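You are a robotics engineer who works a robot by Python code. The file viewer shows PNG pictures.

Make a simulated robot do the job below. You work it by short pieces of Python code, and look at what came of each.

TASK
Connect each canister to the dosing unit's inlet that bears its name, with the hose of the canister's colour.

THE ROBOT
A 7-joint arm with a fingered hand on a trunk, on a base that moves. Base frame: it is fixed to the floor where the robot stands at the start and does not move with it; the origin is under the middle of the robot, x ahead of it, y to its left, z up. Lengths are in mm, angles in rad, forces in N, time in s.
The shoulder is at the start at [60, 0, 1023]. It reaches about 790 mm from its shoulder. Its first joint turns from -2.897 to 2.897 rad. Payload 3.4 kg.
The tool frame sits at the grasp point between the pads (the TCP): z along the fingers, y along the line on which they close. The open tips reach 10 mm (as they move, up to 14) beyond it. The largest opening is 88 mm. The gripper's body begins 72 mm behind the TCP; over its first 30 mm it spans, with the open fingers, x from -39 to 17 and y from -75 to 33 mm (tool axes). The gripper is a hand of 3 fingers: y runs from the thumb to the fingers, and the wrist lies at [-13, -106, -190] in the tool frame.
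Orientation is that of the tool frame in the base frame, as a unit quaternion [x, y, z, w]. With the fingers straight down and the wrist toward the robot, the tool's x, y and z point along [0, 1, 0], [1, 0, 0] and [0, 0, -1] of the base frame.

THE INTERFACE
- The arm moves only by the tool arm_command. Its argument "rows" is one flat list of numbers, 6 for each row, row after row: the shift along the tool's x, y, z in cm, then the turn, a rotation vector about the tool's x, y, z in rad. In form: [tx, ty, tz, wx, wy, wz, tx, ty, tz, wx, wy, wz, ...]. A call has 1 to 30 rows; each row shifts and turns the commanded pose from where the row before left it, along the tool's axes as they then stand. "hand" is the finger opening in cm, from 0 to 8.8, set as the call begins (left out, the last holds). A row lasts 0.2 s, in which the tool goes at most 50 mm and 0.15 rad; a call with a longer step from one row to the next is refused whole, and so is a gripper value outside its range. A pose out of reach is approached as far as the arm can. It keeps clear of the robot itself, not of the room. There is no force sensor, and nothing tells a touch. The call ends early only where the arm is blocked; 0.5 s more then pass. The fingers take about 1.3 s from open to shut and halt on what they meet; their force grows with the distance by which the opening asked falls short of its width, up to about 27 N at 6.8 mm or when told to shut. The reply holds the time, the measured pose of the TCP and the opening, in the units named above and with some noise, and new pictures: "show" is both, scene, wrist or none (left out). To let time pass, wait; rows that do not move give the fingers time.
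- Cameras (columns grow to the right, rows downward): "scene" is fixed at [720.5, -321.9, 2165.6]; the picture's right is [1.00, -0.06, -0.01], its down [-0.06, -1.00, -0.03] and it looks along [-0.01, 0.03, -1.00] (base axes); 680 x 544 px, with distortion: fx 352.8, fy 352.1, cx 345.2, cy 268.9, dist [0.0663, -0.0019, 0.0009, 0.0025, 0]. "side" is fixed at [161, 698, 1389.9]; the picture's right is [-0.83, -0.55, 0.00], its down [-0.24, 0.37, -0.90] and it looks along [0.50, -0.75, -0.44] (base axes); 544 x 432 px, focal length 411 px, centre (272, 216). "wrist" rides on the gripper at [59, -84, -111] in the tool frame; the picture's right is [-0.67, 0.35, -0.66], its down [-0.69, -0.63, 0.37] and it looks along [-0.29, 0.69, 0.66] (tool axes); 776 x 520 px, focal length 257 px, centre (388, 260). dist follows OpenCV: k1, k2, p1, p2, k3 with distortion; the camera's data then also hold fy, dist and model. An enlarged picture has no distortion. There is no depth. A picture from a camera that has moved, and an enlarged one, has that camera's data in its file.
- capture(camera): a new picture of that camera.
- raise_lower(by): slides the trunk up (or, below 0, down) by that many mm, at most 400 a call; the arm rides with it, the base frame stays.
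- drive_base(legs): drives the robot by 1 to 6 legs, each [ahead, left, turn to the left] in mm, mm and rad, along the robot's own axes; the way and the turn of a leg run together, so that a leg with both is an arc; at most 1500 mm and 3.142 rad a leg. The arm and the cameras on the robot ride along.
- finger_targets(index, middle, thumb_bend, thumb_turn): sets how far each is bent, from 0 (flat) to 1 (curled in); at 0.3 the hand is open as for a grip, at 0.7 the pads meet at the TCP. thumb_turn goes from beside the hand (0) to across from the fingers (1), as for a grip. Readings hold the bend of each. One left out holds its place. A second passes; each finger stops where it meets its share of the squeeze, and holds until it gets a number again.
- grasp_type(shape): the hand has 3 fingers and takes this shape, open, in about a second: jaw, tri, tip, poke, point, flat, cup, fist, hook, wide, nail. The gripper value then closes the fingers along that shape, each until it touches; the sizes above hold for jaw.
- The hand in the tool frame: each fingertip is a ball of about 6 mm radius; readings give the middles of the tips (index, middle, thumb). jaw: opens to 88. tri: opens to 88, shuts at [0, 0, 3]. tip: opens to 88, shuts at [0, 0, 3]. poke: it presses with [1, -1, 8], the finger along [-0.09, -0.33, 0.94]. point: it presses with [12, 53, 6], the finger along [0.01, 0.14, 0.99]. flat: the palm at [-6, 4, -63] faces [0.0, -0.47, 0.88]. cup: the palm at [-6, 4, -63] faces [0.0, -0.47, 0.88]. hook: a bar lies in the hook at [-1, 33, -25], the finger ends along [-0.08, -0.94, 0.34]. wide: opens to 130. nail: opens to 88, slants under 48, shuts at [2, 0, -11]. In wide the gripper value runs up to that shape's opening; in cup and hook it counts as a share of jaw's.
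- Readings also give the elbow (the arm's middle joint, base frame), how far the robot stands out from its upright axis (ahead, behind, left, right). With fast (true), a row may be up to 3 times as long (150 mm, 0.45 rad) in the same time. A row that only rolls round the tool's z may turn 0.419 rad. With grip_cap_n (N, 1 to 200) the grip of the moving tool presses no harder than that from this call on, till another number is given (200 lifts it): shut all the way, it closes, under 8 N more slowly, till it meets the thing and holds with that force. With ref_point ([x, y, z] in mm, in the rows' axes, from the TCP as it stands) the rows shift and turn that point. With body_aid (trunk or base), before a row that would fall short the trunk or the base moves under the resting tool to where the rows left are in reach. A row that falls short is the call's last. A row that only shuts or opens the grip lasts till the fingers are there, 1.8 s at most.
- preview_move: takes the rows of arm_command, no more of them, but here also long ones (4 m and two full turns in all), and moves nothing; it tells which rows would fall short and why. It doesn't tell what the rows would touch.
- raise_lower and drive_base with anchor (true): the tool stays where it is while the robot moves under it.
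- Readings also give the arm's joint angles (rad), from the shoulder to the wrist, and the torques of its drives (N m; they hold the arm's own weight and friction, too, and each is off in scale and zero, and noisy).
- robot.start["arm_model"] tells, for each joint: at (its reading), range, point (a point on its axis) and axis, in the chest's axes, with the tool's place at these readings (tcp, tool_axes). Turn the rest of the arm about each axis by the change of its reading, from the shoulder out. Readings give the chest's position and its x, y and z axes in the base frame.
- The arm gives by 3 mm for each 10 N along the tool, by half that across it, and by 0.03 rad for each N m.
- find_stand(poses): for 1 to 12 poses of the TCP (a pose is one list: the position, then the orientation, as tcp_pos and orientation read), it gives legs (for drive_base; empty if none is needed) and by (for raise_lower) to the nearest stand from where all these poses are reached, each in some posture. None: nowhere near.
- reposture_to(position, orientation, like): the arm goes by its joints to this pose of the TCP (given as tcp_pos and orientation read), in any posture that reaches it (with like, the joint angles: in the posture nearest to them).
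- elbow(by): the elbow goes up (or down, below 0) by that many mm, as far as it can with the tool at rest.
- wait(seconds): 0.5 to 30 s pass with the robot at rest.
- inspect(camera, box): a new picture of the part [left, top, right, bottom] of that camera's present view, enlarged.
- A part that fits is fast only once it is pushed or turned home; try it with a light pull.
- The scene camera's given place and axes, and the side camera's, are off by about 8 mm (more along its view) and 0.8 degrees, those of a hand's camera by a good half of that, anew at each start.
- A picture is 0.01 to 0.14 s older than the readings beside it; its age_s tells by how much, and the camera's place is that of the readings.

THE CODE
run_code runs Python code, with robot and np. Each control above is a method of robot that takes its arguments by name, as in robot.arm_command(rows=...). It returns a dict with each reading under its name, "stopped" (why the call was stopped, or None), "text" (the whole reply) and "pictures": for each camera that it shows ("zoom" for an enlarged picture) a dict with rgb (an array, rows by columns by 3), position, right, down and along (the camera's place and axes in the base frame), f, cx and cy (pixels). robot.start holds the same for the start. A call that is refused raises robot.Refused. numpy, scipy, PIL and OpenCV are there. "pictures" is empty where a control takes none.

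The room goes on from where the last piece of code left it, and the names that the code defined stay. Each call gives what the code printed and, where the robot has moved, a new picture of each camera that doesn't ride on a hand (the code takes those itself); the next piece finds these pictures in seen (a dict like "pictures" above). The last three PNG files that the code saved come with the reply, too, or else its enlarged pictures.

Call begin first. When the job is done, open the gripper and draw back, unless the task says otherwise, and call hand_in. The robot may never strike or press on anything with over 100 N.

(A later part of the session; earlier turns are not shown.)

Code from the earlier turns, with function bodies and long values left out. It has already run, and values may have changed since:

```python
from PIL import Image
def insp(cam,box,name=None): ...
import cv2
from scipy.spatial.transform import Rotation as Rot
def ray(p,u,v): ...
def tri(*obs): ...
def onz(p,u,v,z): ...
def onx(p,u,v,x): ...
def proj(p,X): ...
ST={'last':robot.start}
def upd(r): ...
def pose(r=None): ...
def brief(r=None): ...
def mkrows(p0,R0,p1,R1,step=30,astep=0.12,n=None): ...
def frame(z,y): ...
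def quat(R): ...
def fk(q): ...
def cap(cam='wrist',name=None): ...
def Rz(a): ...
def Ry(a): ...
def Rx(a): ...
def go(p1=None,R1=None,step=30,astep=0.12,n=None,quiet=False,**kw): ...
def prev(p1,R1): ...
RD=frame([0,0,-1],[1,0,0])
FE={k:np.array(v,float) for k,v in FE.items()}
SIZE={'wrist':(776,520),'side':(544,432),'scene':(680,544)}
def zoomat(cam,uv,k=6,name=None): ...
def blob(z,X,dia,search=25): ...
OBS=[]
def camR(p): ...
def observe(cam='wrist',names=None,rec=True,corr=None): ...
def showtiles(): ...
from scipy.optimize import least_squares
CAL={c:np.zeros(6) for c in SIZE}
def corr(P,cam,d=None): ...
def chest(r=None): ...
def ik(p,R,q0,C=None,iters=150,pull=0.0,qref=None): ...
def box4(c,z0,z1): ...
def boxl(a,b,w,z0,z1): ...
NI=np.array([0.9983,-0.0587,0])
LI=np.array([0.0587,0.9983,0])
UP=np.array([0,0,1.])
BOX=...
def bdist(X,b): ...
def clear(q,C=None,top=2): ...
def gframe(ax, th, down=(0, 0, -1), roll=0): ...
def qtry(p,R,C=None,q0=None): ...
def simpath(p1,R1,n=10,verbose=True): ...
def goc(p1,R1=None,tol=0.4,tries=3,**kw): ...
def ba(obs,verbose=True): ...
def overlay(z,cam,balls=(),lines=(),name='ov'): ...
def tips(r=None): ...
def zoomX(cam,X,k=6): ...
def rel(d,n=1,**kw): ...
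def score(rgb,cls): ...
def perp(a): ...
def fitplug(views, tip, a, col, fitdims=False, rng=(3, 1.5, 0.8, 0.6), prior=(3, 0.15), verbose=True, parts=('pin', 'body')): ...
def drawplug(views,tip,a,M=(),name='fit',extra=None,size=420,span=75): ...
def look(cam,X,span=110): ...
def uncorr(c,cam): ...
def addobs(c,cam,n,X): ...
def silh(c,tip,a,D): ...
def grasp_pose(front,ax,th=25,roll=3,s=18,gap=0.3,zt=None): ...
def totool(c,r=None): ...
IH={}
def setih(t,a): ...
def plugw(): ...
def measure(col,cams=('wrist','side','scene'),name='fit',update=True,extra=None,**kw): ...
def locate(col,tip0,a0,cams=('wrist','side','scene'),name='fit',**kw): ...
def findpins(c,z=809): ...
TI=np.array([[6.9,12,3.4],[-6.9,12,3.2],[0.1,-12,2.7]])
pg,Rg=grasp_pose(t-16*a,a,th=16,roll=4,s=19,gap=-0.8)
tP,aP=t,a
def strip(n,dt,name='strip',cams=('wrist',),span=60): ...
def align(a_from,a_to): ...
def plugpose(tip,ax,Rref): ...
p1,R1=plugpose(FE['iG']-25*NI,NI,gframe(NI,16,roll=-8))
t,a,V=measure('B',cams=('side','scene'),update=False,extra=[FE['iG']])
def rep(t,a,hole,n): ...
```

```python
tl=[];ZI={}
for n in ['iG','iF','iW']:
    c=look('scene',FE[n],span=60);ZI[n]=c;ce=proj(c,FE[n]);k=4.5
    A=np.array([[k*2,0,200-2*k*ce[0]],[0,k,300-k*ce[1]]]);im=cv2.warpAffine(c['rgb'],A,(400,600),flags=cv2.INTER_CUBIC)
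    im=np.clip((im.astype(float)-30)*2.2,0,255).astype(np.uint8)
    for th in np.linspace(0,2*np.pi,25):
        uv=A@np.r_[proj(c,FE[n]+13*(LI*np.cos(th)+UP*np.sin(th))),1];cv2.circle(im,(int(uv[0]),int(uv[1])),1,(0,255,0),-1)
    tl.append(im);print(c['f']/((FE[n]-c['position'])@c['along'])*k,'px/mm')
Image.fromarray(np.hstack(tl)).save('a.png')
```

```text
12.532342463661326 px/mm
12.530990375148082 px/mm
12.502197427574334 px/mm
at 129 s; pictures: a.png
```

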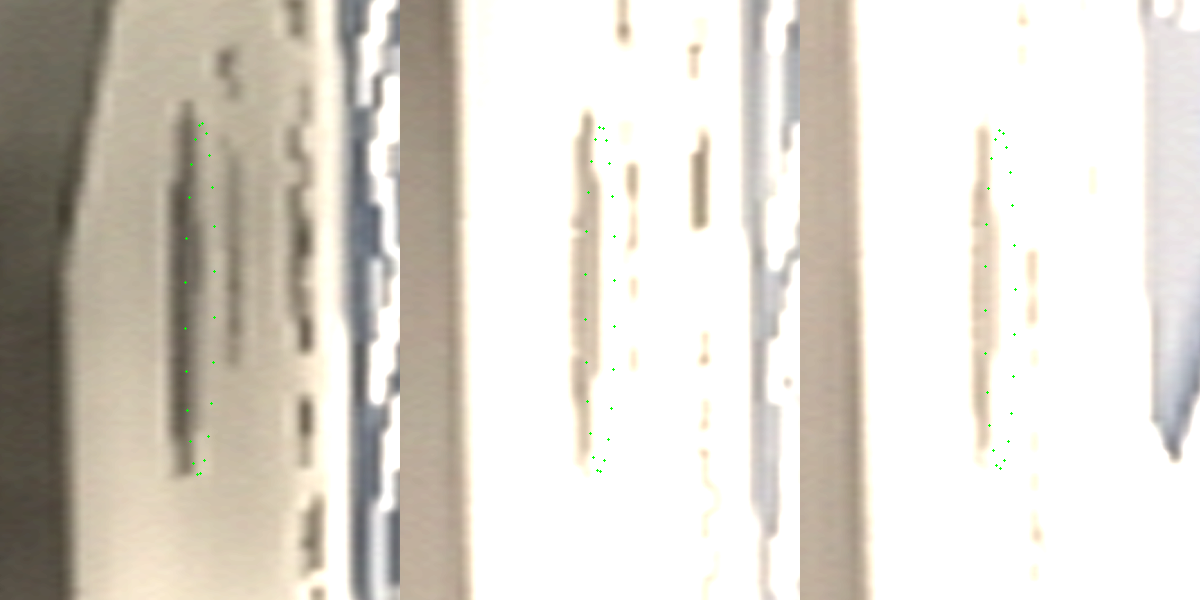

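```python
for n,(du,dv) in {'iG':(-15,-10.5),'iF':(-15,-10),'iW':(-15,-5)}.items():
    c=ZI[n];uv=proj(c,FE[n])+[du/9,dv/4.5];o,d=ray(c,*uv);addobs(c,'scene',n,o+d*1000)
def ba(obs,verbose=True):
    names=sorted({o['n'] for o in obs});cams=list(SIZE)
    x0=np.concatenate([np.concatenate([CAL[c] for c in cams])]+[FE[n] for n in names])
    def res(x,raw=False):
        out=[]
        for o in obs:
            d=x[6*cams.index(o['cam']):][:6];X=x[18+3*names.index(o['n']):][:3]
            R=o['R']@Rot.from_rotvec(d[3:]).as_matrix();c=R.T@(X-o['pos']-o['R']@d[:3])
            nn,rr=(R.T@NI,13.) if o['n'][0]=='i' else (R.T@UP,4.3) if o['n'][0]=='c' else (UP,0)
            Q=np.outer(c,c)-rr*rr*(np.eye(3)-np.outer(nn,nn));ce=Q[:2,2]/Q[2,2]
            e=(ce-[o['x'],o['y']])*c[2]/np.sqrt(1+o['x']**2+o['y']**2)
            out+=list(e if raw else e/(0.8 if o['cam']=='wrist' else 0.12))
        if raw: return np.array(out).reshape(-1,2)
        for i,c in enumerate(cams):
            s=0.5 if c=='wrist' else 1
            out+=list(x[6*i:6*i+3]/(8*s))+list(x[6*i+3:6*i+6]/(0.014*s))
        return np.array(out)
    s=least_squares(res,x0,x_scale='jac',loss='soft_l1')
    for i,c in enumerate(cams):
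        CAL[c]=s.x[6*i:6*i+6];print(c,CAL[c][:3],np.round(np.degrees(CAL[c][3:]),2).tolist())
    for i,n in enumerate(names):
        FE[n]=s.x[18+3*i:21+3*i];print(n,FE[n],end=' ')
    e=res(s.x,True);print('rms',np.sqrt((e**2).mean()))
    if verbose:
        for o,ee in zip(obs,e):
            if o['cam']!='wrist': print(o['cam'][:2],o['n'],np.round(ee,2).tolist(),end=' | ')
        print()
ba(OBS)
setih(t,a)
t,a,V=measure('B',cams=('side','scene'),extra=[FE['iG']]);rep(t,a,FE['iG'],NI)
```

```text
wrist [ 1.7 -2.   6.5] [0.6, -0.22, -0.64]
side [-0.5  1.7 -2.3] [0.11, -0.23, -0.4]
scene [12.6 -7.9 -6.3] [0.12, 0.38, 0.59]
cB [ 716.   -50.4 1027.1] cR [ 444.3  119.6 1027.3] cY [ 447.6 -129.8 1027. ] iF [825.9 172.4 910.3] iG [830.4 247.  910.3] iW [821.5  97.5 910. ] pF [762.5 282.9 808.2] pN [758.  202.9 808.1] rms 0.4348890802526218
si cR [0.02, 0.01] | si cY [0.03, -0.01] | si cB [-0.1, -0.01] | si iG [0.12, 0.04] | si iF [0.03, 0.0] | si iW [0.04, 0.01] | sc cR [0.03, -0.02] | sc cY [0.01, 0.0] | sc cB [-0.07, 0.04] | si pN [-0.06, -0.01] | sc pN [-0.03, 0.03] | si pF [-0.09, -0.02] | sc pF [-0.05, 0.04] | sc iG [0.05, -0.04] | sc iF [0.02, -0.0] | sc iW [0.04, -0.05] | 
tip [806.7 248.9 909.1] axis [1.0, -0.029, -0.011] n [16, 43] med 0.09 sd [0.08, 0.13, 0.27] 
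in hand [-32.7  -0.7  17.8] [-0.937, -0.002, 0.35] w 10.9 [[6.9, 11.2, 3.0], [-6.6, 10.9, 3.1], [0.2, -11.9, 2.0]]
gap 23.8 lat 0.5 -1.2  ang 1.7 -0.6
at 129 s; pictures: scene, side, fit.png
```

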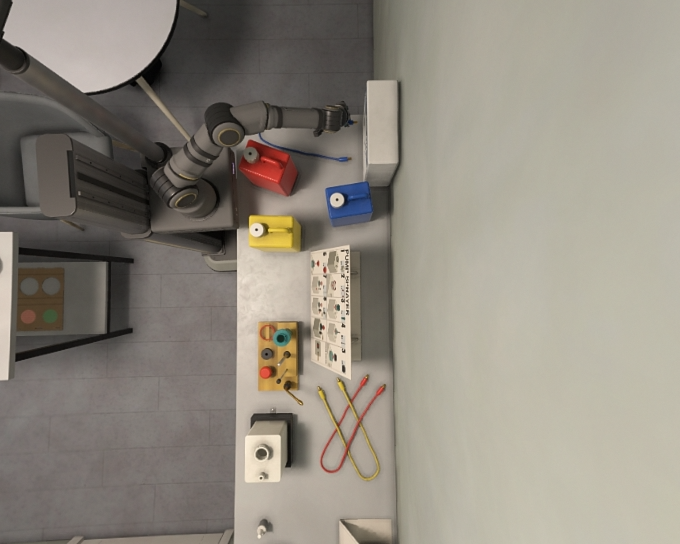

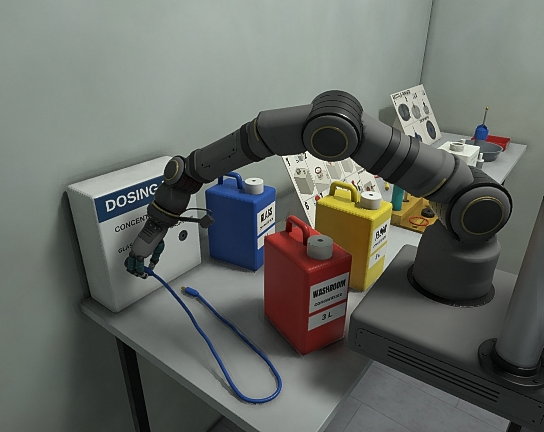

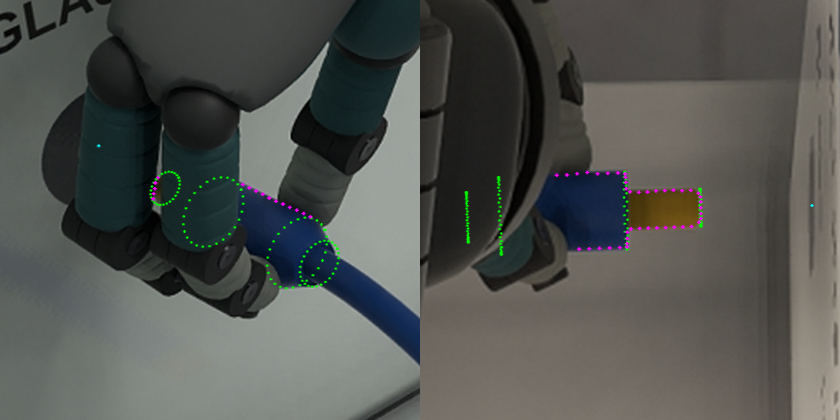

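```python
def servo(hole,n,gap,rot=True,gain=1.0,step=4,**kw):
    t,a=plugw();p,R=pose();dR=align(a,n) if rot else np.eye(3)
    d=(hole-n*gap)-t;d=n*(d@n)+gain*(d-n*(d@n))
    p1=t+d+dR@(p-t)
    return go(p1,dR@R,step=step,astep=0.03,quiet=True,**kw)
servo(FE['iG'],NI,9);t,a,V=measure('B',cams=('side','scene'),extra=[FE['iG']]);rep(t,a,FE['iG'],NI)
servo(FE['iG'],NI,3,rot=False,gain=0.7,step=2);t,a,V=measure('B',cams=('side','scene'),extra=[FE['iG']]);rep(t,a,FE['iG'],NI);brief();print(clear(ST['last']['joint angles']))
drawplug(V[:1],t,a,(),'side1',size=700,span=70,extra=[FE['iG']])
```

```text
tip [821.7 247.7 909.6] axis [0.998, -0.065, 0.001] n [12, 43] med 0.06 sd [0.08, 0.14, 0.28] 
in hand [-31.2  -0.4  15.7] [-0.937, -0.014, 0.35] w 11.1 [[6.9, 11.2, 3.0], [-6.6, 10.9, 3.1], [0.2, -11.9, 2.0]]
gap 8.7 lat 0.1 -0.7  ang -0.3 0.0
tip [826.7 245.7 910.9] axis [0.996, -0.092, 0.021] n [13, 43] med 0.09 sd [0.07, 0.13, 0.24] 
in hand [-31.9  -2.   16.7] [-0.941, -0.044, 0.335] w 11.1 [[6.9, 11.2, 3.0], [-6.4, 9.6, 3.0], [0.6, -12.5, 1.6]]
gap 3.6 lat -1.5 0.7  ang -1.9 1.2
t 133.1 p [791.2 250.1 915.1] w 11.1 stop None q [-0.57, 1.04, -0.43, 1.06, 1.03, 0.81, -1.88] elb [445.7, 118.0, 1215.6]
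[(27, 'unit', 'h(-10, 32, -15)'), (102, 'red', 'h(63, -94, -120)')]
at 133 s; pictures: scene, side, fit.png, side1.png
```

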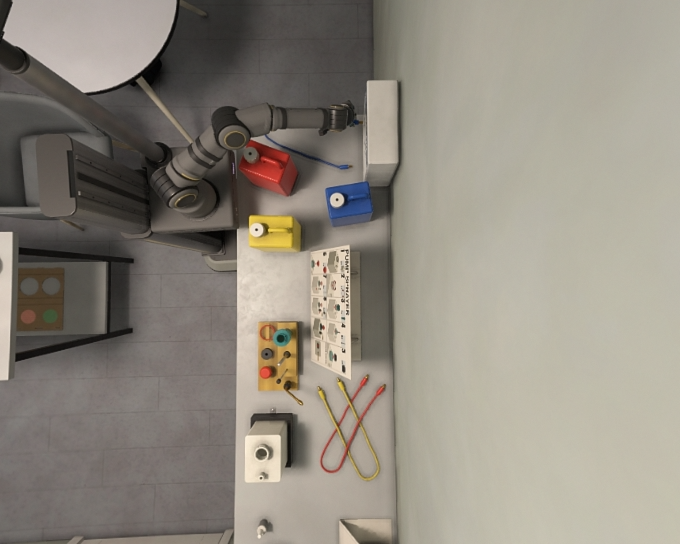

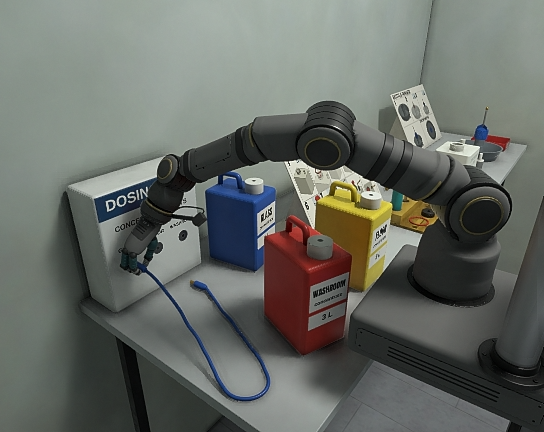

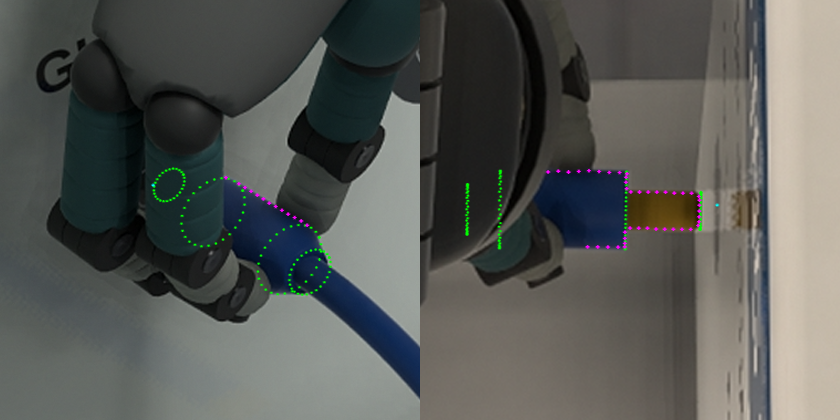

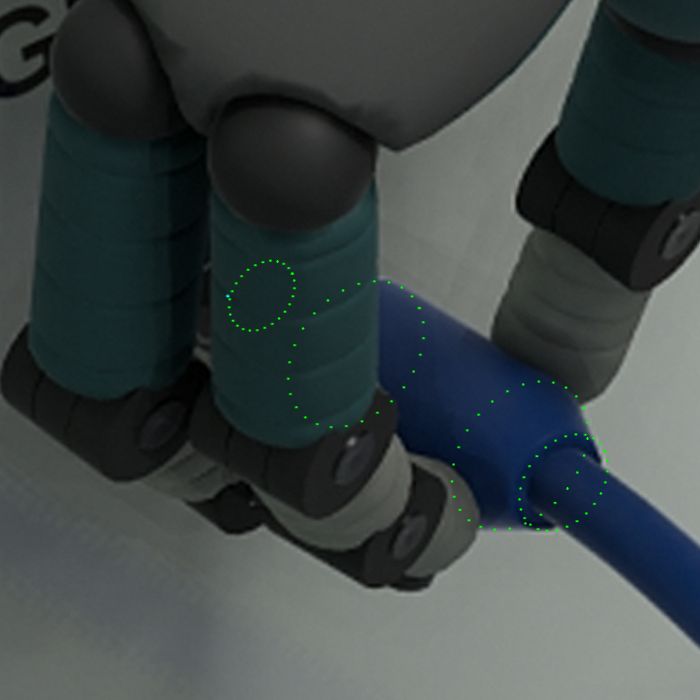

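```python
servo(FE['iG'],NI,1.5,rot=False,gain=0.9,step=1.5);t,a,V=measure('B',cams=('side','scene'),extra=[FE['iG']]);rep(t,a,FE['iG'],NI);brief()
```

```text
tip [830.  247.2 910.9] axis [0.996, -0.082, 0.034] n [13, 38] med 0.08 sd [0.08, 0.14, 0.26] 
in hand [-32.   -2.8  17.3] [-0.946, -0.036, 0.321] w 10.8 [[7.0, 9.7, 3.3], [-8.2, 9.7, 2.3], [0.5, -12.1, 2.0]]
gap 0.5 lat 0.2 0.7  ang -1.3 1.9
t 134.5 p [794.2 252.6 915.5] w 10.8 stop None q [-0.56, 1.05, -0.43, 1.03, 1.03, 0.81, -1.87] elb [447.6, 116.9, 1214.6]
at 134 s; pictures: scene, side, fit.png
```

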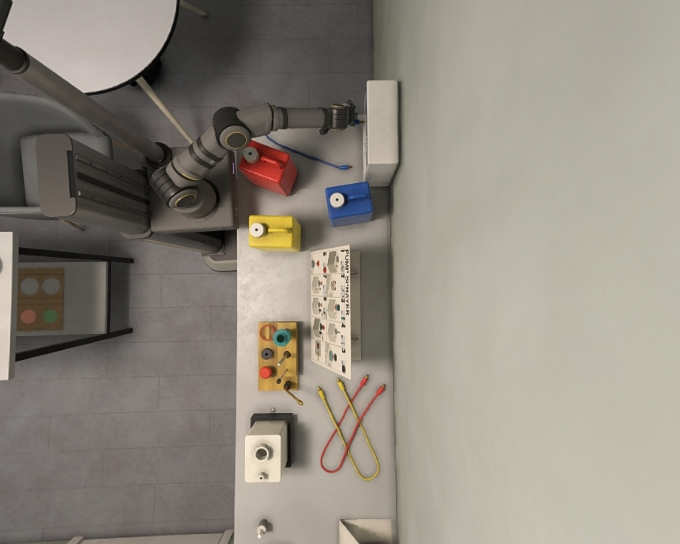

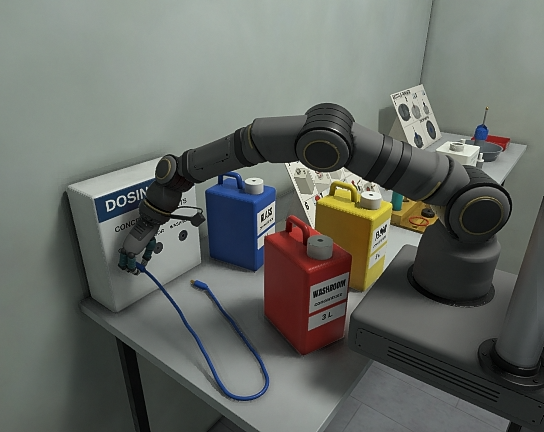

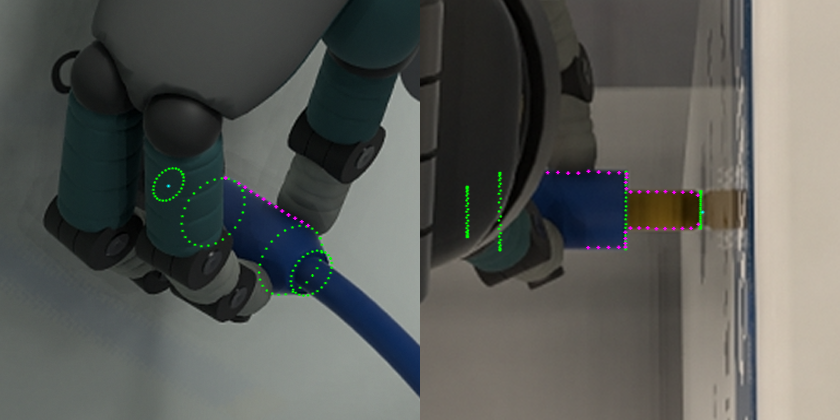

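```python
rel(5*NI+[0,0,-0.5],n=4);t,a,V=measure('B',cams=('side','scene'),extra=[FE['iG']],rng=(4,3,1.5,0.8,0.6));rep(t,a,FE['iG'],NI);brief();print(ST['last']['joint torques'])
```

```text
tip [834.3 246.9 910. ] axis [0.995, -0.088, 0.035] n [13, 37] med 0.13 sd [0.09, 0.14, 0.25] 
in hand [-32.4  -3.4  15.4] [-0.946, -0.042, 0.321] w 10.6 [[6.5, 11.3, 3.2], [-8.2, 9.7, 2.3], [0.5, -12.1, 2.0]]
gap -3.8 lat 0.1 -0.2  ang -1.7 2.0
t 136.1 p [798.8 252.5 912.6] w 10.6 stop None q [-0.55, 1.08, -0.44, 0.99, 1.02, 0.83, -1.85] elb [450.5, 112.6, 1209.4]
[0.93, -15.48, -3.12, -6.33, 0.29, -0.74, 0.02]
at 136 s; pictures: scene, side, fit.png
```

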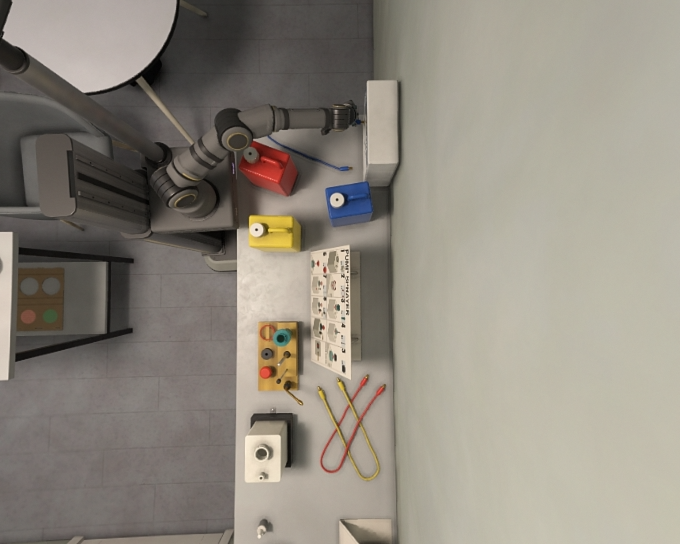

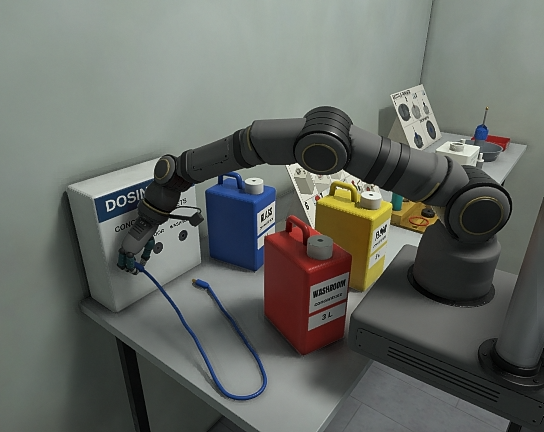

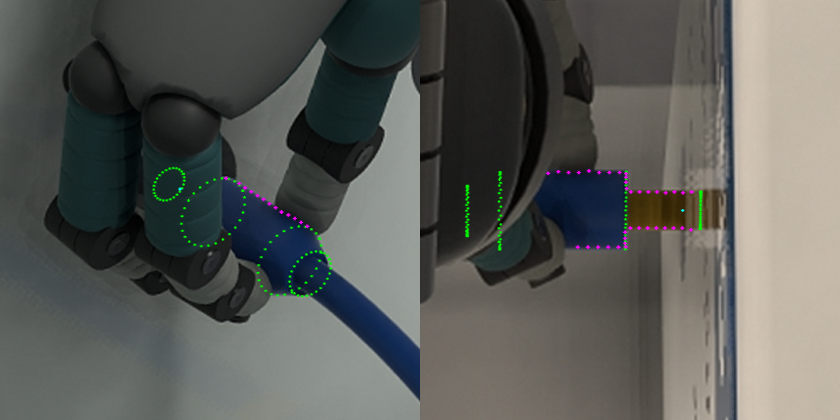

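```python
rel(6*NI+[0,-0.3,0.5],n=4);t,a,V=measure('B',cams=('side','scene'),extra=[FE['iG']],rng=(4,3,1.5,0.8,0.6),name='f1');rep(t,a,FE['iG'],NI);brief();print(ST['last']['joint torques'])
rel(6*NI,n=4);t,a,V=measure('B',cams=('side','scene'),extra=[FE['iG']],rng=(4,3,1.5,0.8,0.6),name='f2');rep(t,a,FE['iG'],NI);brief();print(ST['last']['joint torques'])
```

```text
tip [839.6 246.5 910.8] axis [0.996, -0.081, 0.034] n [14, 39] med 0.14 sd [0.09, 0.16, 0.3] 
in hand [-33.   -3.1  17.2] [-0.946, -0.036, 0.322] w 10.5 [[6.5, 11.3, 3.2], [-8.2, 9.7, 2.3], [-0.7, -11.7, 1.9]]
gap -9.2 lat 0.0 0.5  ang -1.3 1.9
t 137.7 p [802.9 252.1 914.9] w 10.5 stop None q [-0.54, 1.1, -0.44, 0.94, 1.02, 0.85, -1.83] elb [454.3, 117.0, 1201.8]
[1.77, -16.17, -3.95, -6.49, 0.19, -1.36, -0.05]
tip [840.4 246.6 910.4] axis [0.996, -0.08, 0.025] n [15, 30] med 0.11 sd [0.11, 0.15, 0.26] 
in hand [-30.8  -3.8  15.7] [-0.945, -0.037, 0.326] w 10.5 [[6.5, 11.3, 3.2], [-8.2, 9.7, 2.3], [1.2, -11.5, 2.1]]
gap -10.0 lat 0.2 0.1  ang -1.2 1.4
t 139.5 p [806.3 252.6 913.9] w 10.5 stop None q [-0.53, 1.13, -0.44, 0.9, 1.01, 0.86, -1.81] elb [455.3, 114.4, 1196.7]
[3.52, -16.77, -5.56, -8.25, 0.18, -3.47, -0.34]
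at 139 s; pictures: scene, side, f1.png, f2.png
```

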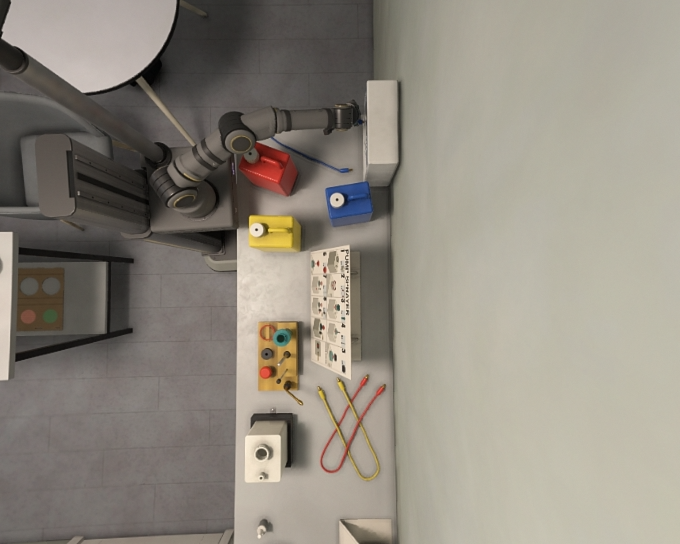

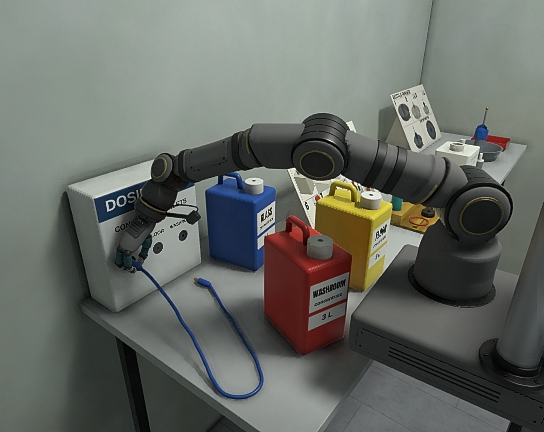

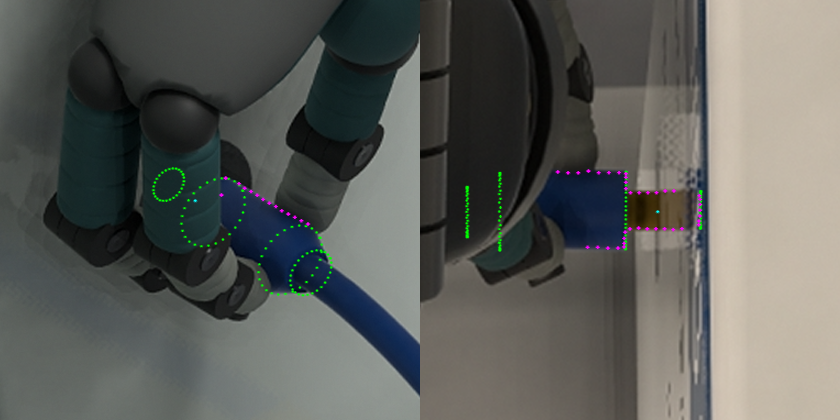

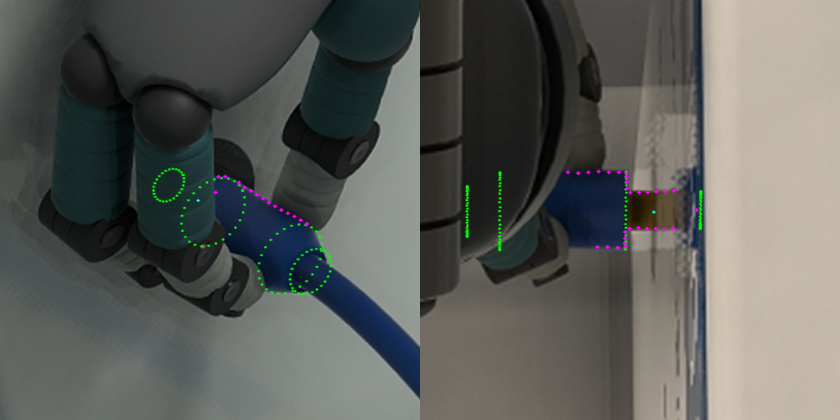

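```python
def force(tau0,r=None):
    r=r or ST['last'];t,R,P,A=fk(r['joint angles']);J=np.array([np.cross(A[i],t-P[i])/1000 for i in range(7)])
    w=np.array([1,1,1,1,3,3,3.]);return np.linalg.lstsq(J*w[:,None],(np.array(r['joint torques'])-tau0)*w,rcond=None)[0]
tau0=np.array([0.93,-15.48,-3.12,-6.33,0.29,-0.74,0.02]);print(force(tau0))
upd(robot.arm_command(rows=[0]*12,hand=0,grip_cap_n=20))
rel(3*NI,n=3);t,a,V=measure('B',cams=('side','scene'),extra=[FE['iG']],rng=(4,3,1.5,0.8,0.6),name='f1');rep(t,a,FE['iG'],NI);brief();print(force(tau0))
```

```text
[13.6  0.7 -2. ]
tip [841.6 246.3 911. ] axis [0.996, -0.08, 0.029] n [17, 28] med 0.17 sd [0.1, 0.18, 0.33] 
in hand [-29.3  -2.5  14.9] [-0.946, -0.036, 0.323] w 10.1 [[7.0, 9.1, 2.4], [-7.0, 9.8, 2.8], [1.2, -11.5, 2.1]]
gap -11.2 lat -0.1 0.7  ang -1.2 1.6
t 141.6 p [809.2 250.9 914.5] w 10.1 stop None q [-0.52, 1.14, -0.44, 0.87, 1.01, 0.87, -1.8] elb [459.8, 112.8, 1193.8]
[15.5  1.4 -2.2]
at 142 s; pictures: scene, side, f1.png
```

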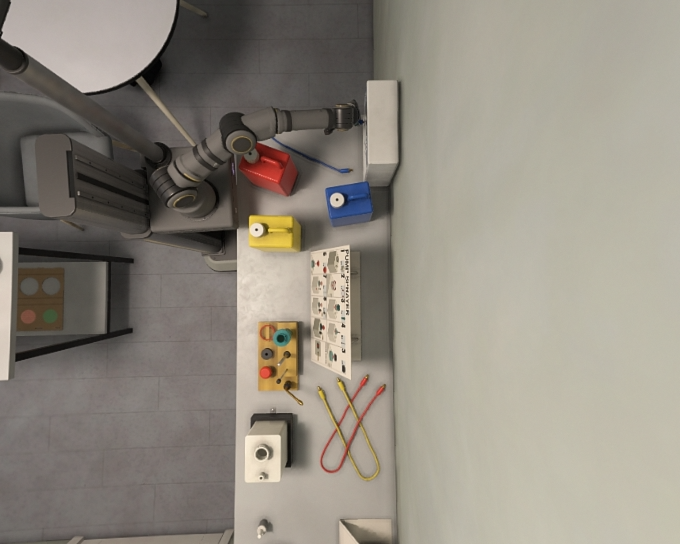

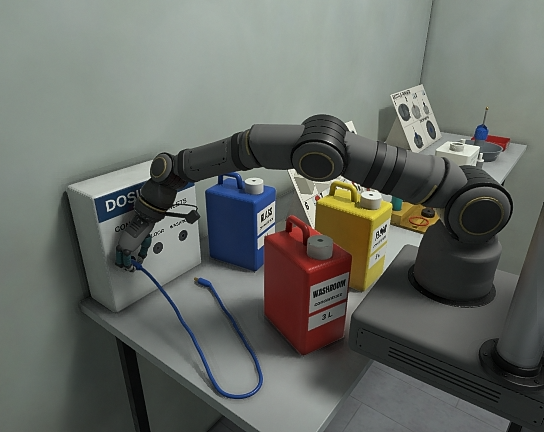

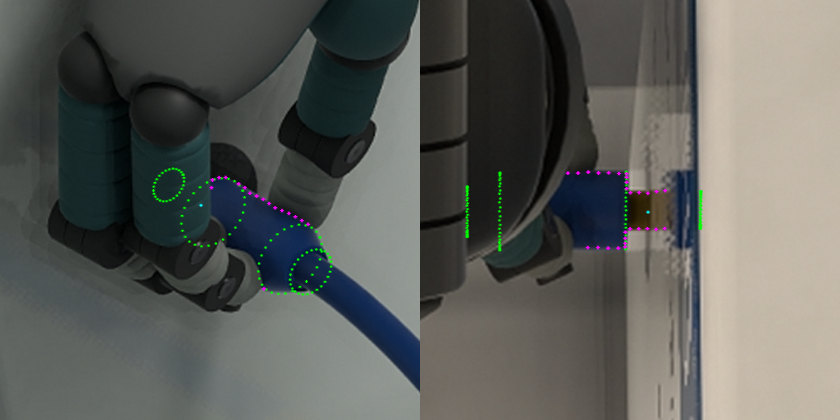

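```python
rel(3*NI,n=3);t,a,V=measure('B',cams=('side','scene'),extra=[FE['iG']],rng=(4,3,1.5,0.8,0.6),name='f1');rep(t,a,FE['iG'],NI);brief();print(force(tau0))
```

```text
tip [844.7 246.2 910.3] axis [0.996, -0.088, 0.004] n [15, 20] med 0.16 sd [0.09, 0.23, 0.37] 
in hand [-29.2  -2.   15.8] [-0.937, -0.037, 0.347] w 10.0 [[7.0, 9.1, 2.4], [-7.0, 9.8, 2.8], [0.2, -12.0, 2.2]]
gap -14.3 lat -0.0 -0.0  ang -1.7 0.2
t 143.3 p [812.  250.5 914.7] w 10.0 stop None q [-0.52, 1.16, -0.45, 0.84, 1.0, 0.88, -1.79] elb [460.8, 111.2, 1190.4]
[13.1  2.6 -2.4]
at 143 s; pictures: scene, side, f1.png
```

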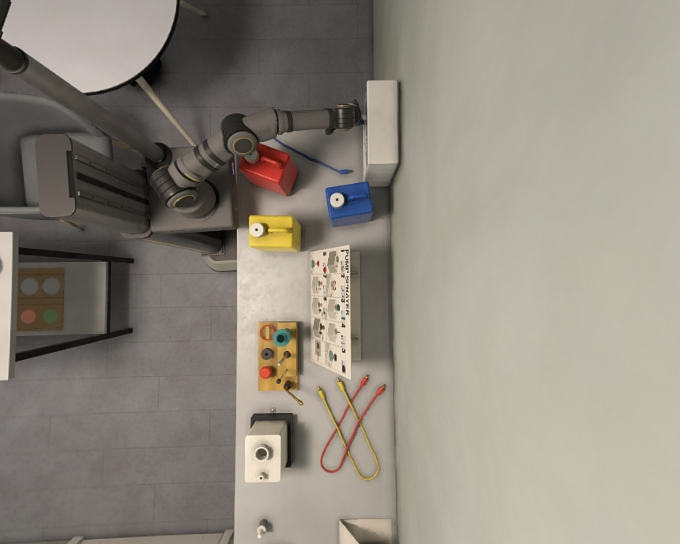

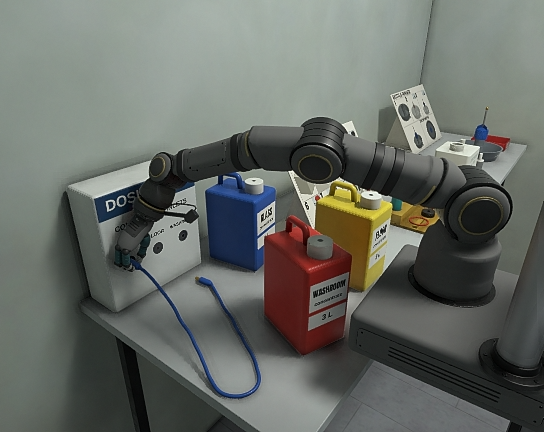

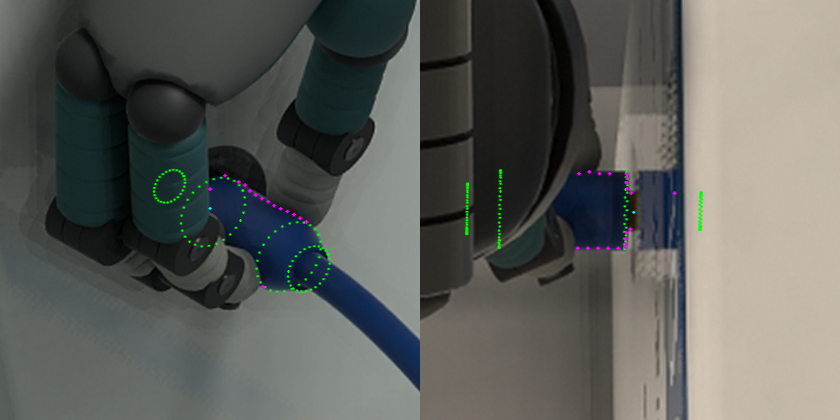

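```python
rel(3.5*NI,n=3);t,a,V=measure('B',cams=('side','scene'),extra=[FE['iG']],rng=(2,1.5,0.8,0.6),name='f1',parts=('body',));rep(t,a,FE['iG'],NI);brief();print(force(tau0))
```

```text
tip [845.8 245.6 910.9] axis [0.996, -0.082, 0.032] n [12, 7] med 0.15 sd [0.36, 0.47, 0.6] 
in hand [-28.7  -3.2  15.9] [-0.948, -0.038, 0.318] w 9.3 [[7.0, 9.1, 2.4], [-8.0, 8.7, 3.4], [0.2, -12.0, 2.2]]
gap -15.4 lat -0.5 0.6  ang -1.3 1.9
t 145.1 p [813.6 251.1 915.4] w 9.3 stop None q [-0.51, 1.17, -0.45, 0.8, 1.0, 0.9, -1.77] elb [462.2, 106.3, 1184.4]
[19.7  3.8 -3.9]
at 145 s; pictures: scene, side, f1.png
```

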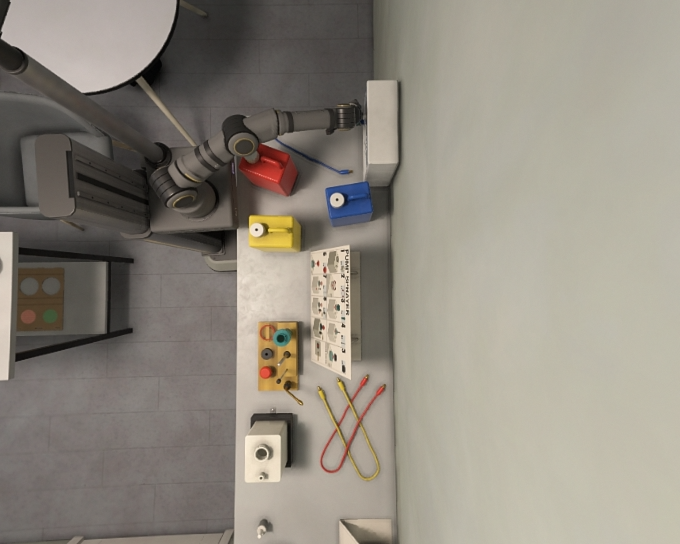

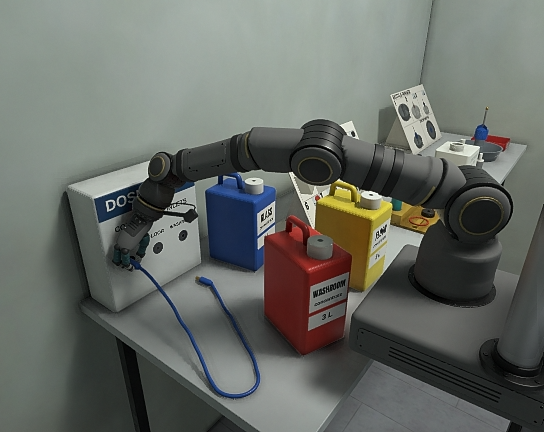

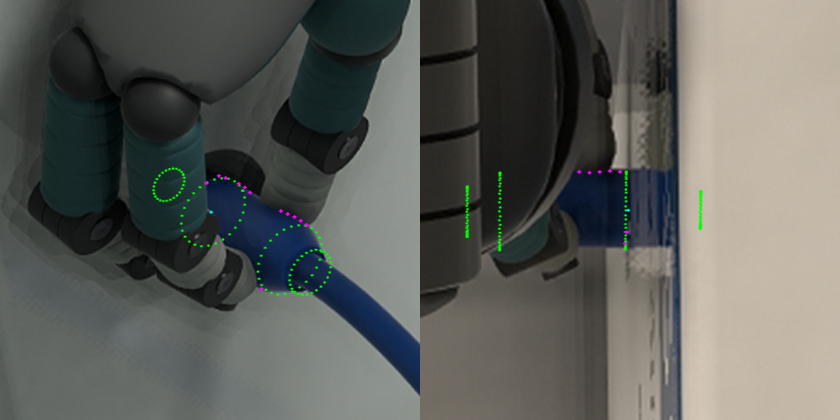

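```python
for d in [4,2.5,2]:
    rel(-d*NI,n=2);upd(robot.wait(seconds=0.5));print(pose()[0],force(tau0))
    if force(tau0)@NI<-3: break
c=look('scene',FE['iG']-15*NI,span=80);Image.fromarray(c['rgb']).save('a.png')
```

```text
[812.8 250.3 915.5] [ 7.8  2.3 -2.9]
[812.8 250.9 915.3] [ 1.   1.3 -0.5]
[812.4 251.  915.2] [-7.1  1.5 -0.9]
at 149 s; pictures: scene, side, a.png
```

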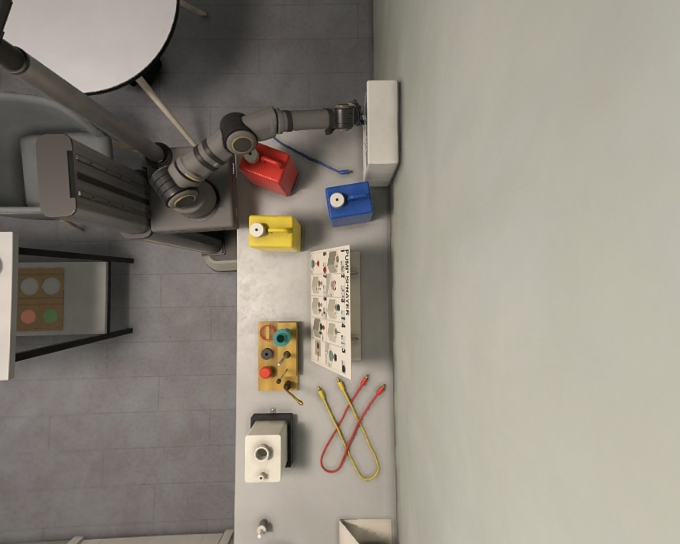

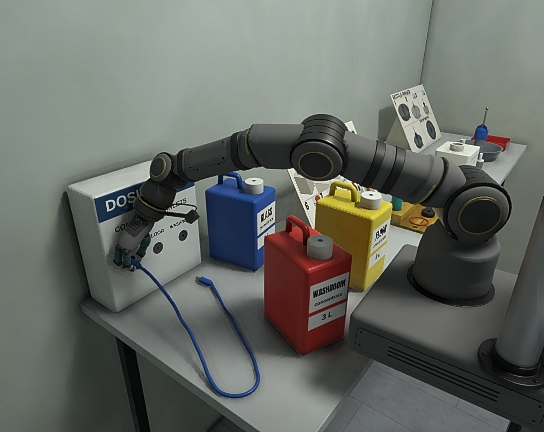

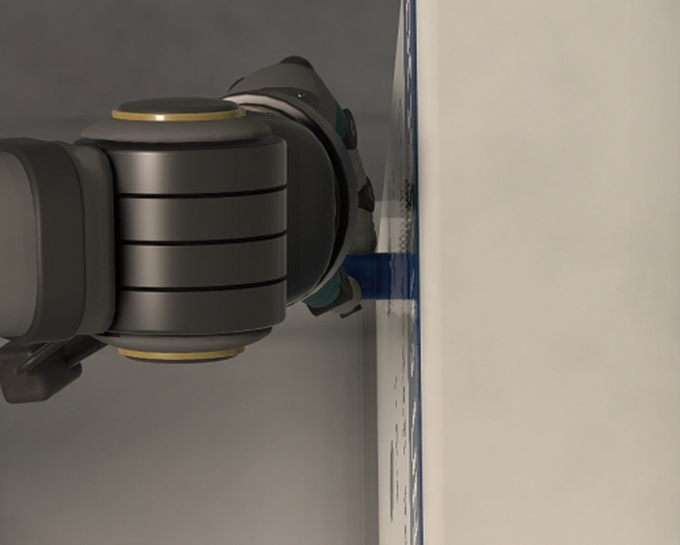

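```python
rel(2*NI,n=1)
upd(robot.arm_command(rows=[0]*12,hand=3.2));print(ST['last']['width'])
p,R=pose();go(p-35*R[:,2]-5*NI,R,step=10)
simpath([720,230,1080],gframe(NI,16));go([720,230,1080],gframe(NI,16),step=25)
t,a=locate('B',FE['iG']+16*NI,NI,cams=('side','scene'),parts=('body',));rep(t,a,FE['iG'],NI)
zz=look('scene',[700,150,809],span=330);Image.fromarray(zz['rgb']).save('a.png')
zs=look('side',[700,150,850],span=400);Image.fromarray(zs['rgb']).save('b.png')
```

```text
31.5
t 152.4 p [794.8 254.8 947.1] w 31.4 stop None q [-0.59, 1.02, -0.49, 1.01, 1.02, 0.88, -1.82] elb [439.6, 118.0, 1226.3]
   err [-1.3 -3.   0.8] [-0.1, -0.14, -0.13]
sim q [-0.67, 0.53, -0.54, 1.4, 0.99, 1.02, -1.8] worst (31, 'unit', 'h(-10, 32, -15)', np.float64(0.1)) end [(97, 'unit', 'h(-10, 32, -15)'), (135, 'redH', 'h(63, -94, -120)'), (153, 'red', 'h(63, -94, -120)')]
t 154.3 p [ 719.6  230.3 1077.4] w 31.4 stop None q [-0.66, 0.53, -0.54, 1.4, 0.99, 1.02, -1.79] elb [370.1, 83.5, 1320.5]
   err [-0.4  0.3 -2.6] [0.03, 0.36, -0.1]
tip [846.4 246.  911.2] axis [0.997, -0.063, 0.037] n [22, 32] med 0.14 sd [0.14, 0.28, 0.31] 
gap -16.0 lat -0.1 0.9  ang -0.3 2.1
at 154 s; pictures: scene, side, fit.png, a.png, b.png
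```

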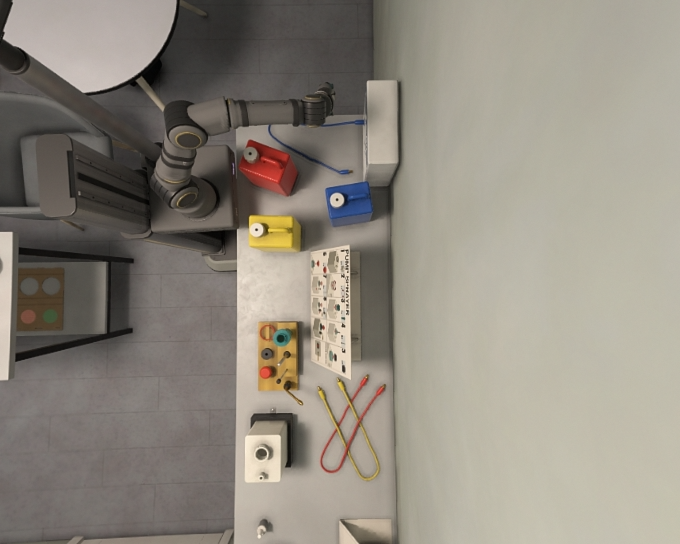

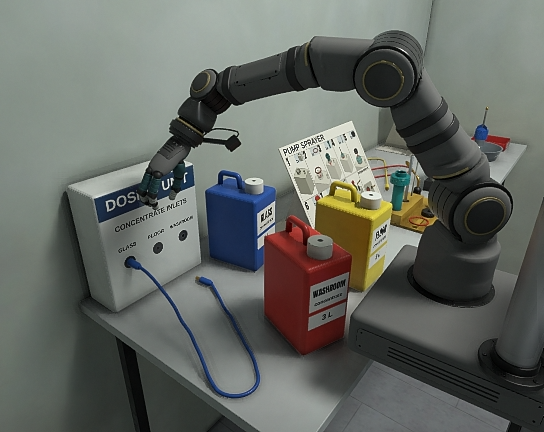

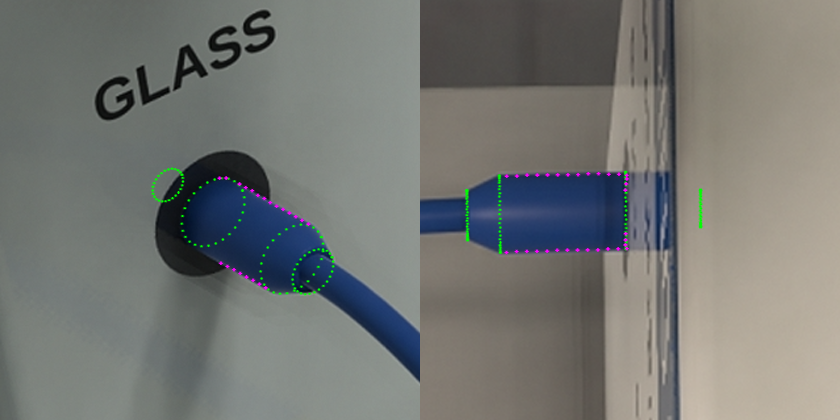

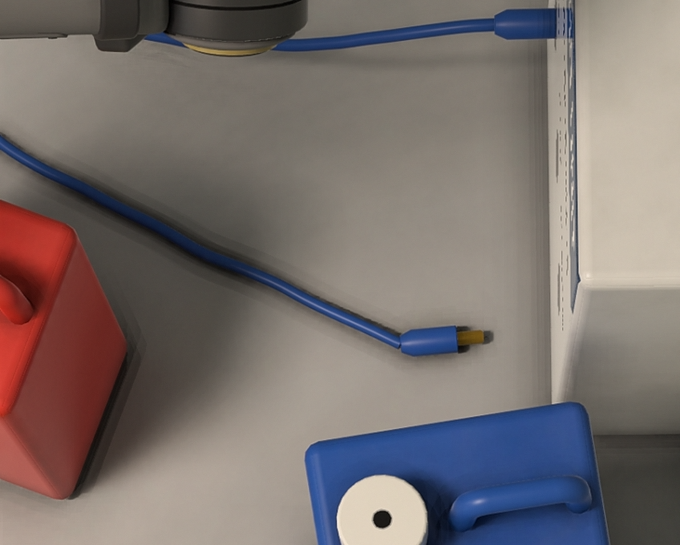

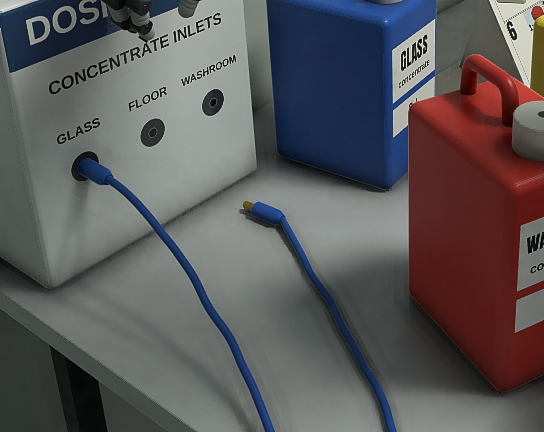

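```python
ZT=800.6
for n in 'RYB': BOX['cap'+n]=boxl(FE['c'+n][:2]-[21,0],FE['c'+n][:2]+[21,0],42,1000,1027.2)
print(findpins(zz))
pc=findpins(zz)[0][0]
t,a=locate('B',pc+8*np.array([1,0,0]),np.array([1,0.0,0]),cams=('side','scene'));tP,aP=t,a
FLIP=np.diag([-1.,-1,1])
def gf(ax,th,down=(0,0,-1),roll=0,flip=False):
    return gframe(ax,th,down,-roll)@FLIP if flip else gframe(ax,th,down,roll)
def grasp_pose(front,ax,th=16,roll=4,s=19,gap=-0.3,flip=False):
    ax=np.array([ax[0],ax[1],0]);ax/=np.linalg.norm(ax)
    R=gf(ax,th,roll=roll,flip=flip);c=np.array(front)-ax*s
    p=c-R@np.array([0,0,3.2]);low=min((p+R@t)[2] for t in TI)
    p[2]+=(ZT+6+gap)-low
    return p,R
def chain(poses,q=None,C=None,n=12,verbose=True):
    q=np.array(ST['last']['joint angles'] if q is None else q);t,R0,_,_=fk(q);cp,cR=C or chest();p0=cR@t+cp;R0=cR@R0
    for p1,R1 in poses:
        rv=Rot.from_matrix(R0.T@R1).as_rotvec();worst=(999,);bad=0;mj6=9;mx=0
        for s in np.linspace(0,1,n+1)[1:]:
            qo=q;q,ok=ik(p0+(np.array(p1)-p0)*s,R0@Rot.from_rotvec(rv*s).as_matrix(),q,C)
            worst=min(worst,clear(q,C)[0]+(round(float(s),2),));bad+=not ok;mj6=min(mj6,abs(q[5]));mx=max(mx,np.abs(q-qo).max())
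        if verbose: print(np.round(q,2).tolist(),'fail',bad,'minj6 %.2f maxstep %.2f'%(mj6,mx),'worst',worst,'end',clear(q,C))
        p0,R0=np.array(p1,float),R1
    return q
pg,Rg=grasp_pose(t-16*a,a,flip=True,th=16);print(pg)
qg=chain([(np.array([650,130,1150]),RD@Rx(0)),(np.array([700,110,1120]),Rg),(pg,Rg)])
for az in [-60,-40,-20,0,20]:
    Rc=gf(-UP,16,down=Rz(az)@[1,0,0],flip=True);print('az',az)
    chain([(np.array([700,110,1120]),Rg),(FE['cB']+[0,0,130],Rc),(FE['cB']+[0,0,19],Rc)],q=qg)
```

```text
[(array([638.9, 289.9, 809. ]), np.int32(364)), (array([773.7, 105.3, 809. ]), np.int32(357))]
tip [645.3 277.5 828.6] axis [0.864, -0.26, 0.431] n [11, 8] med 0.12 sd [6.68, 2.01, 3.2] 
[612.5 287.6 810.4]
[-1.33, -0.1, -0.92, 1.85, -0.45, 0.79, 0.62] fail 0 minj6 0.58 maxstep 0.29 worst (98, 'unit', 'h(-10, 32, -15)', 0.08) end [(139, 'redH', 'h(0, -32, -15)'), (155, 'unit', 'h(-10, 32, -15)')]
[-0.96, 0.8, -0.88, 1.04, -0.16, 1.67, 2.16] fail 0 minj6 0.82 maxstep 0.23 worst (120, 'unit', 'h(0, -32, -15)', 1.0) end [(120, 'unit', 'h(0, -32, -15)'), (145, 'blue', 'h(-10, 32, -15)')]
[-1.09, 1.49, -0.6, 0.7, 0.11, 1.59, 2.76] fail 0 minj6 1.50 maxstep 0.16 worst (12, 'table', 'h(0, -32, -15)', 1.0) end [(12, 'table', 'h(0, -32, -15)'), (62, 'capR', 'upper')]
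az -60
[-0.96, 0.8, -0.88, 1.04, -0.16, 1.67, 2.16] fail 0 minj6 1.50 maxstep 0.16 worst (37, 'table', 'h(0, -32, -15)', 0.08) end [(120, 'unit', 'h(0, -32, -15)'), (145, 'blue', 'h(-10, 32, -15)')]
[-1.63, -0.14, -1.41, 2.2, -2.11, 0.73, 0.84] fail 0 minj6 0.67 maxstep 0.32 worst (58, 'redH', 'h(63, -94, -120)', 0.92) end [(72, 'redH', 'h(63, -94, -120)'), (101, 'blueH', 'h(10, 32, -15)')]
[-2.28, -0.56, -2.04, 2.28, -2.49, 1.14, 0.99] fail 0 minj6 0.67 maxstep 0.19 worst (8, 'capB', 'h(10, 32, -15)', 1.0) end [(8, 'capB', 'h(10, 32, -15)'), (14, 'red', 'h(63, -94, -120)')]
az -40
[-0.96, 0.8, -0.88, 1.04, -0.16, 1.67, 2.16] fail 0 minj6 1.50 maxstep 0.16 worst (37, 'table', 'h(0, -32, -15)', 0.08) end [(120, 'unit', 'h(0, -32, -15)'), (145, 'blue', 'h(-10, 32, -15)')]
[-2.59, 0.14, -2.55, 2.32, -2.84, 0.39, 1.93] fail 1 minj6 0.39 maxstep 0.54 worst (45, 'redH', 'h(63, -94, -120)', 0.83) end [(59, 'redH', 'h(63, -94, -120)'), (92, 'red', 'h(63, -94, -120)')]
[-1.71, -1.43, -1.6, 2.4, -2.84, 0.98, 0.18] fail 8 minj6 0.43 maxstep 0.91 worst (8, 'capB', 'h(10, 32, -15)', 1.0) end [(8, 'capB', 'h(10, 32, -15)'), (20, 'blue', 'h(10, 32, -15)')]
az -20
[-0.96, 0.8, -0.88, 1.04, -0.16, 1.67, 2.16] fail 0 minj6 1.50 maxstep 0.16 worst (37, 'table', 'h(0, -32, -15)', 0.08) end [(120, 'unit', 'h(0, -32, -15)'), (145, 'blue', 'h(-10, 32, -15)')]
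[-1.25, 1.49, -1.95, 2.55, -2.84, 1.58, 2.98] fail 3 minj6 0.66 maxstep 1.36 worst (31, 'redH', 'h(63, -94, -120)', 0.75) end [(93, 'capR', 'fore'), (99, 'redH', 'fore')]
[-1.12, 1.58, -1.57, 2.49, -2.84, 1.6, 2.98] fail 12 minj6 1.58 maxstep 0.03 worst (5, 'yelH', 'h(63, -94, -120)', 1.0) end [(5, 'yelH', 'h(63, -94, -120)'), (25, 'redH', 'fore')]
az 0
[-0.96, 0.8, -0.88, 1.04, -0.16, 1.67, 2.16] fail 0 minj6 1.50 maxstep 0.16 worst (37, 'table', 'h(0, -32, -15)', 0.08) end [(120, 'unit', 'h(0, -32, -15)'), (145, 'blue', 'h(-10, 32, -15)')]
[-0.29, 0.16, -0.82, 2.05, 1.69, 1.19, 2.77] fail 0 minj6 1.19 maxstep 0.20 worst (60, 'yelH', 'h(63, -94, -120)', 1.0) end [(60, 'yelH', 'h(63, -94, -120)'), (98, 'yel', 'h(63, -94, -120)')]
[-0.19, 0.49, -0.73, 2.13, 1.95, 1.39, 2.46] fail 0 minj6 1.21 maxstep 0.03 worst (-2, 'yelH', 'h(63, -94, -120)', 0.75) end [(-2, 'yelH', 'h(63, -94, -120)'), (0, 'yel', 'h(63, -94, -120)')]
az 20
[-0.96, 0.8, -0.88, 1.04, -0.16, 1.67, 2.16] fail 0 minj6 1.50 maxstep 0.16 worst (37, 'table', 'h(0, -32, -15)', 0.08) end [(120, 'unit', 'h(0, -32, -15)'), (145, 'blue', 'h(-10, 32, -15)')]
[-0.0, 0.42, -0.67, 1.74, 1.57, 1.64, 2.79] fail 0 minj6 1.64 maxstep 0.15 worst (58, 'card', 'h(63, -94, -120)', 1.0) end [(58, 'card', 'h(63, -94, -120)'), (85, 'yelH', 'h(63, -94, -120)')]
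[0.05, 0.66, -0.6, 1.81, 1.67, 1.66, 2.51] fail 0 minj6 1.64 maxstep 0.03 worst (7, 'capB', 'h(10, 32, -15)', 1.0) end [(7, 'capB', 'h(10, 32, -15)'), (7, 'card2', 'h(63, -94, -120)')]
at 154 s; pictures: fit.png
```

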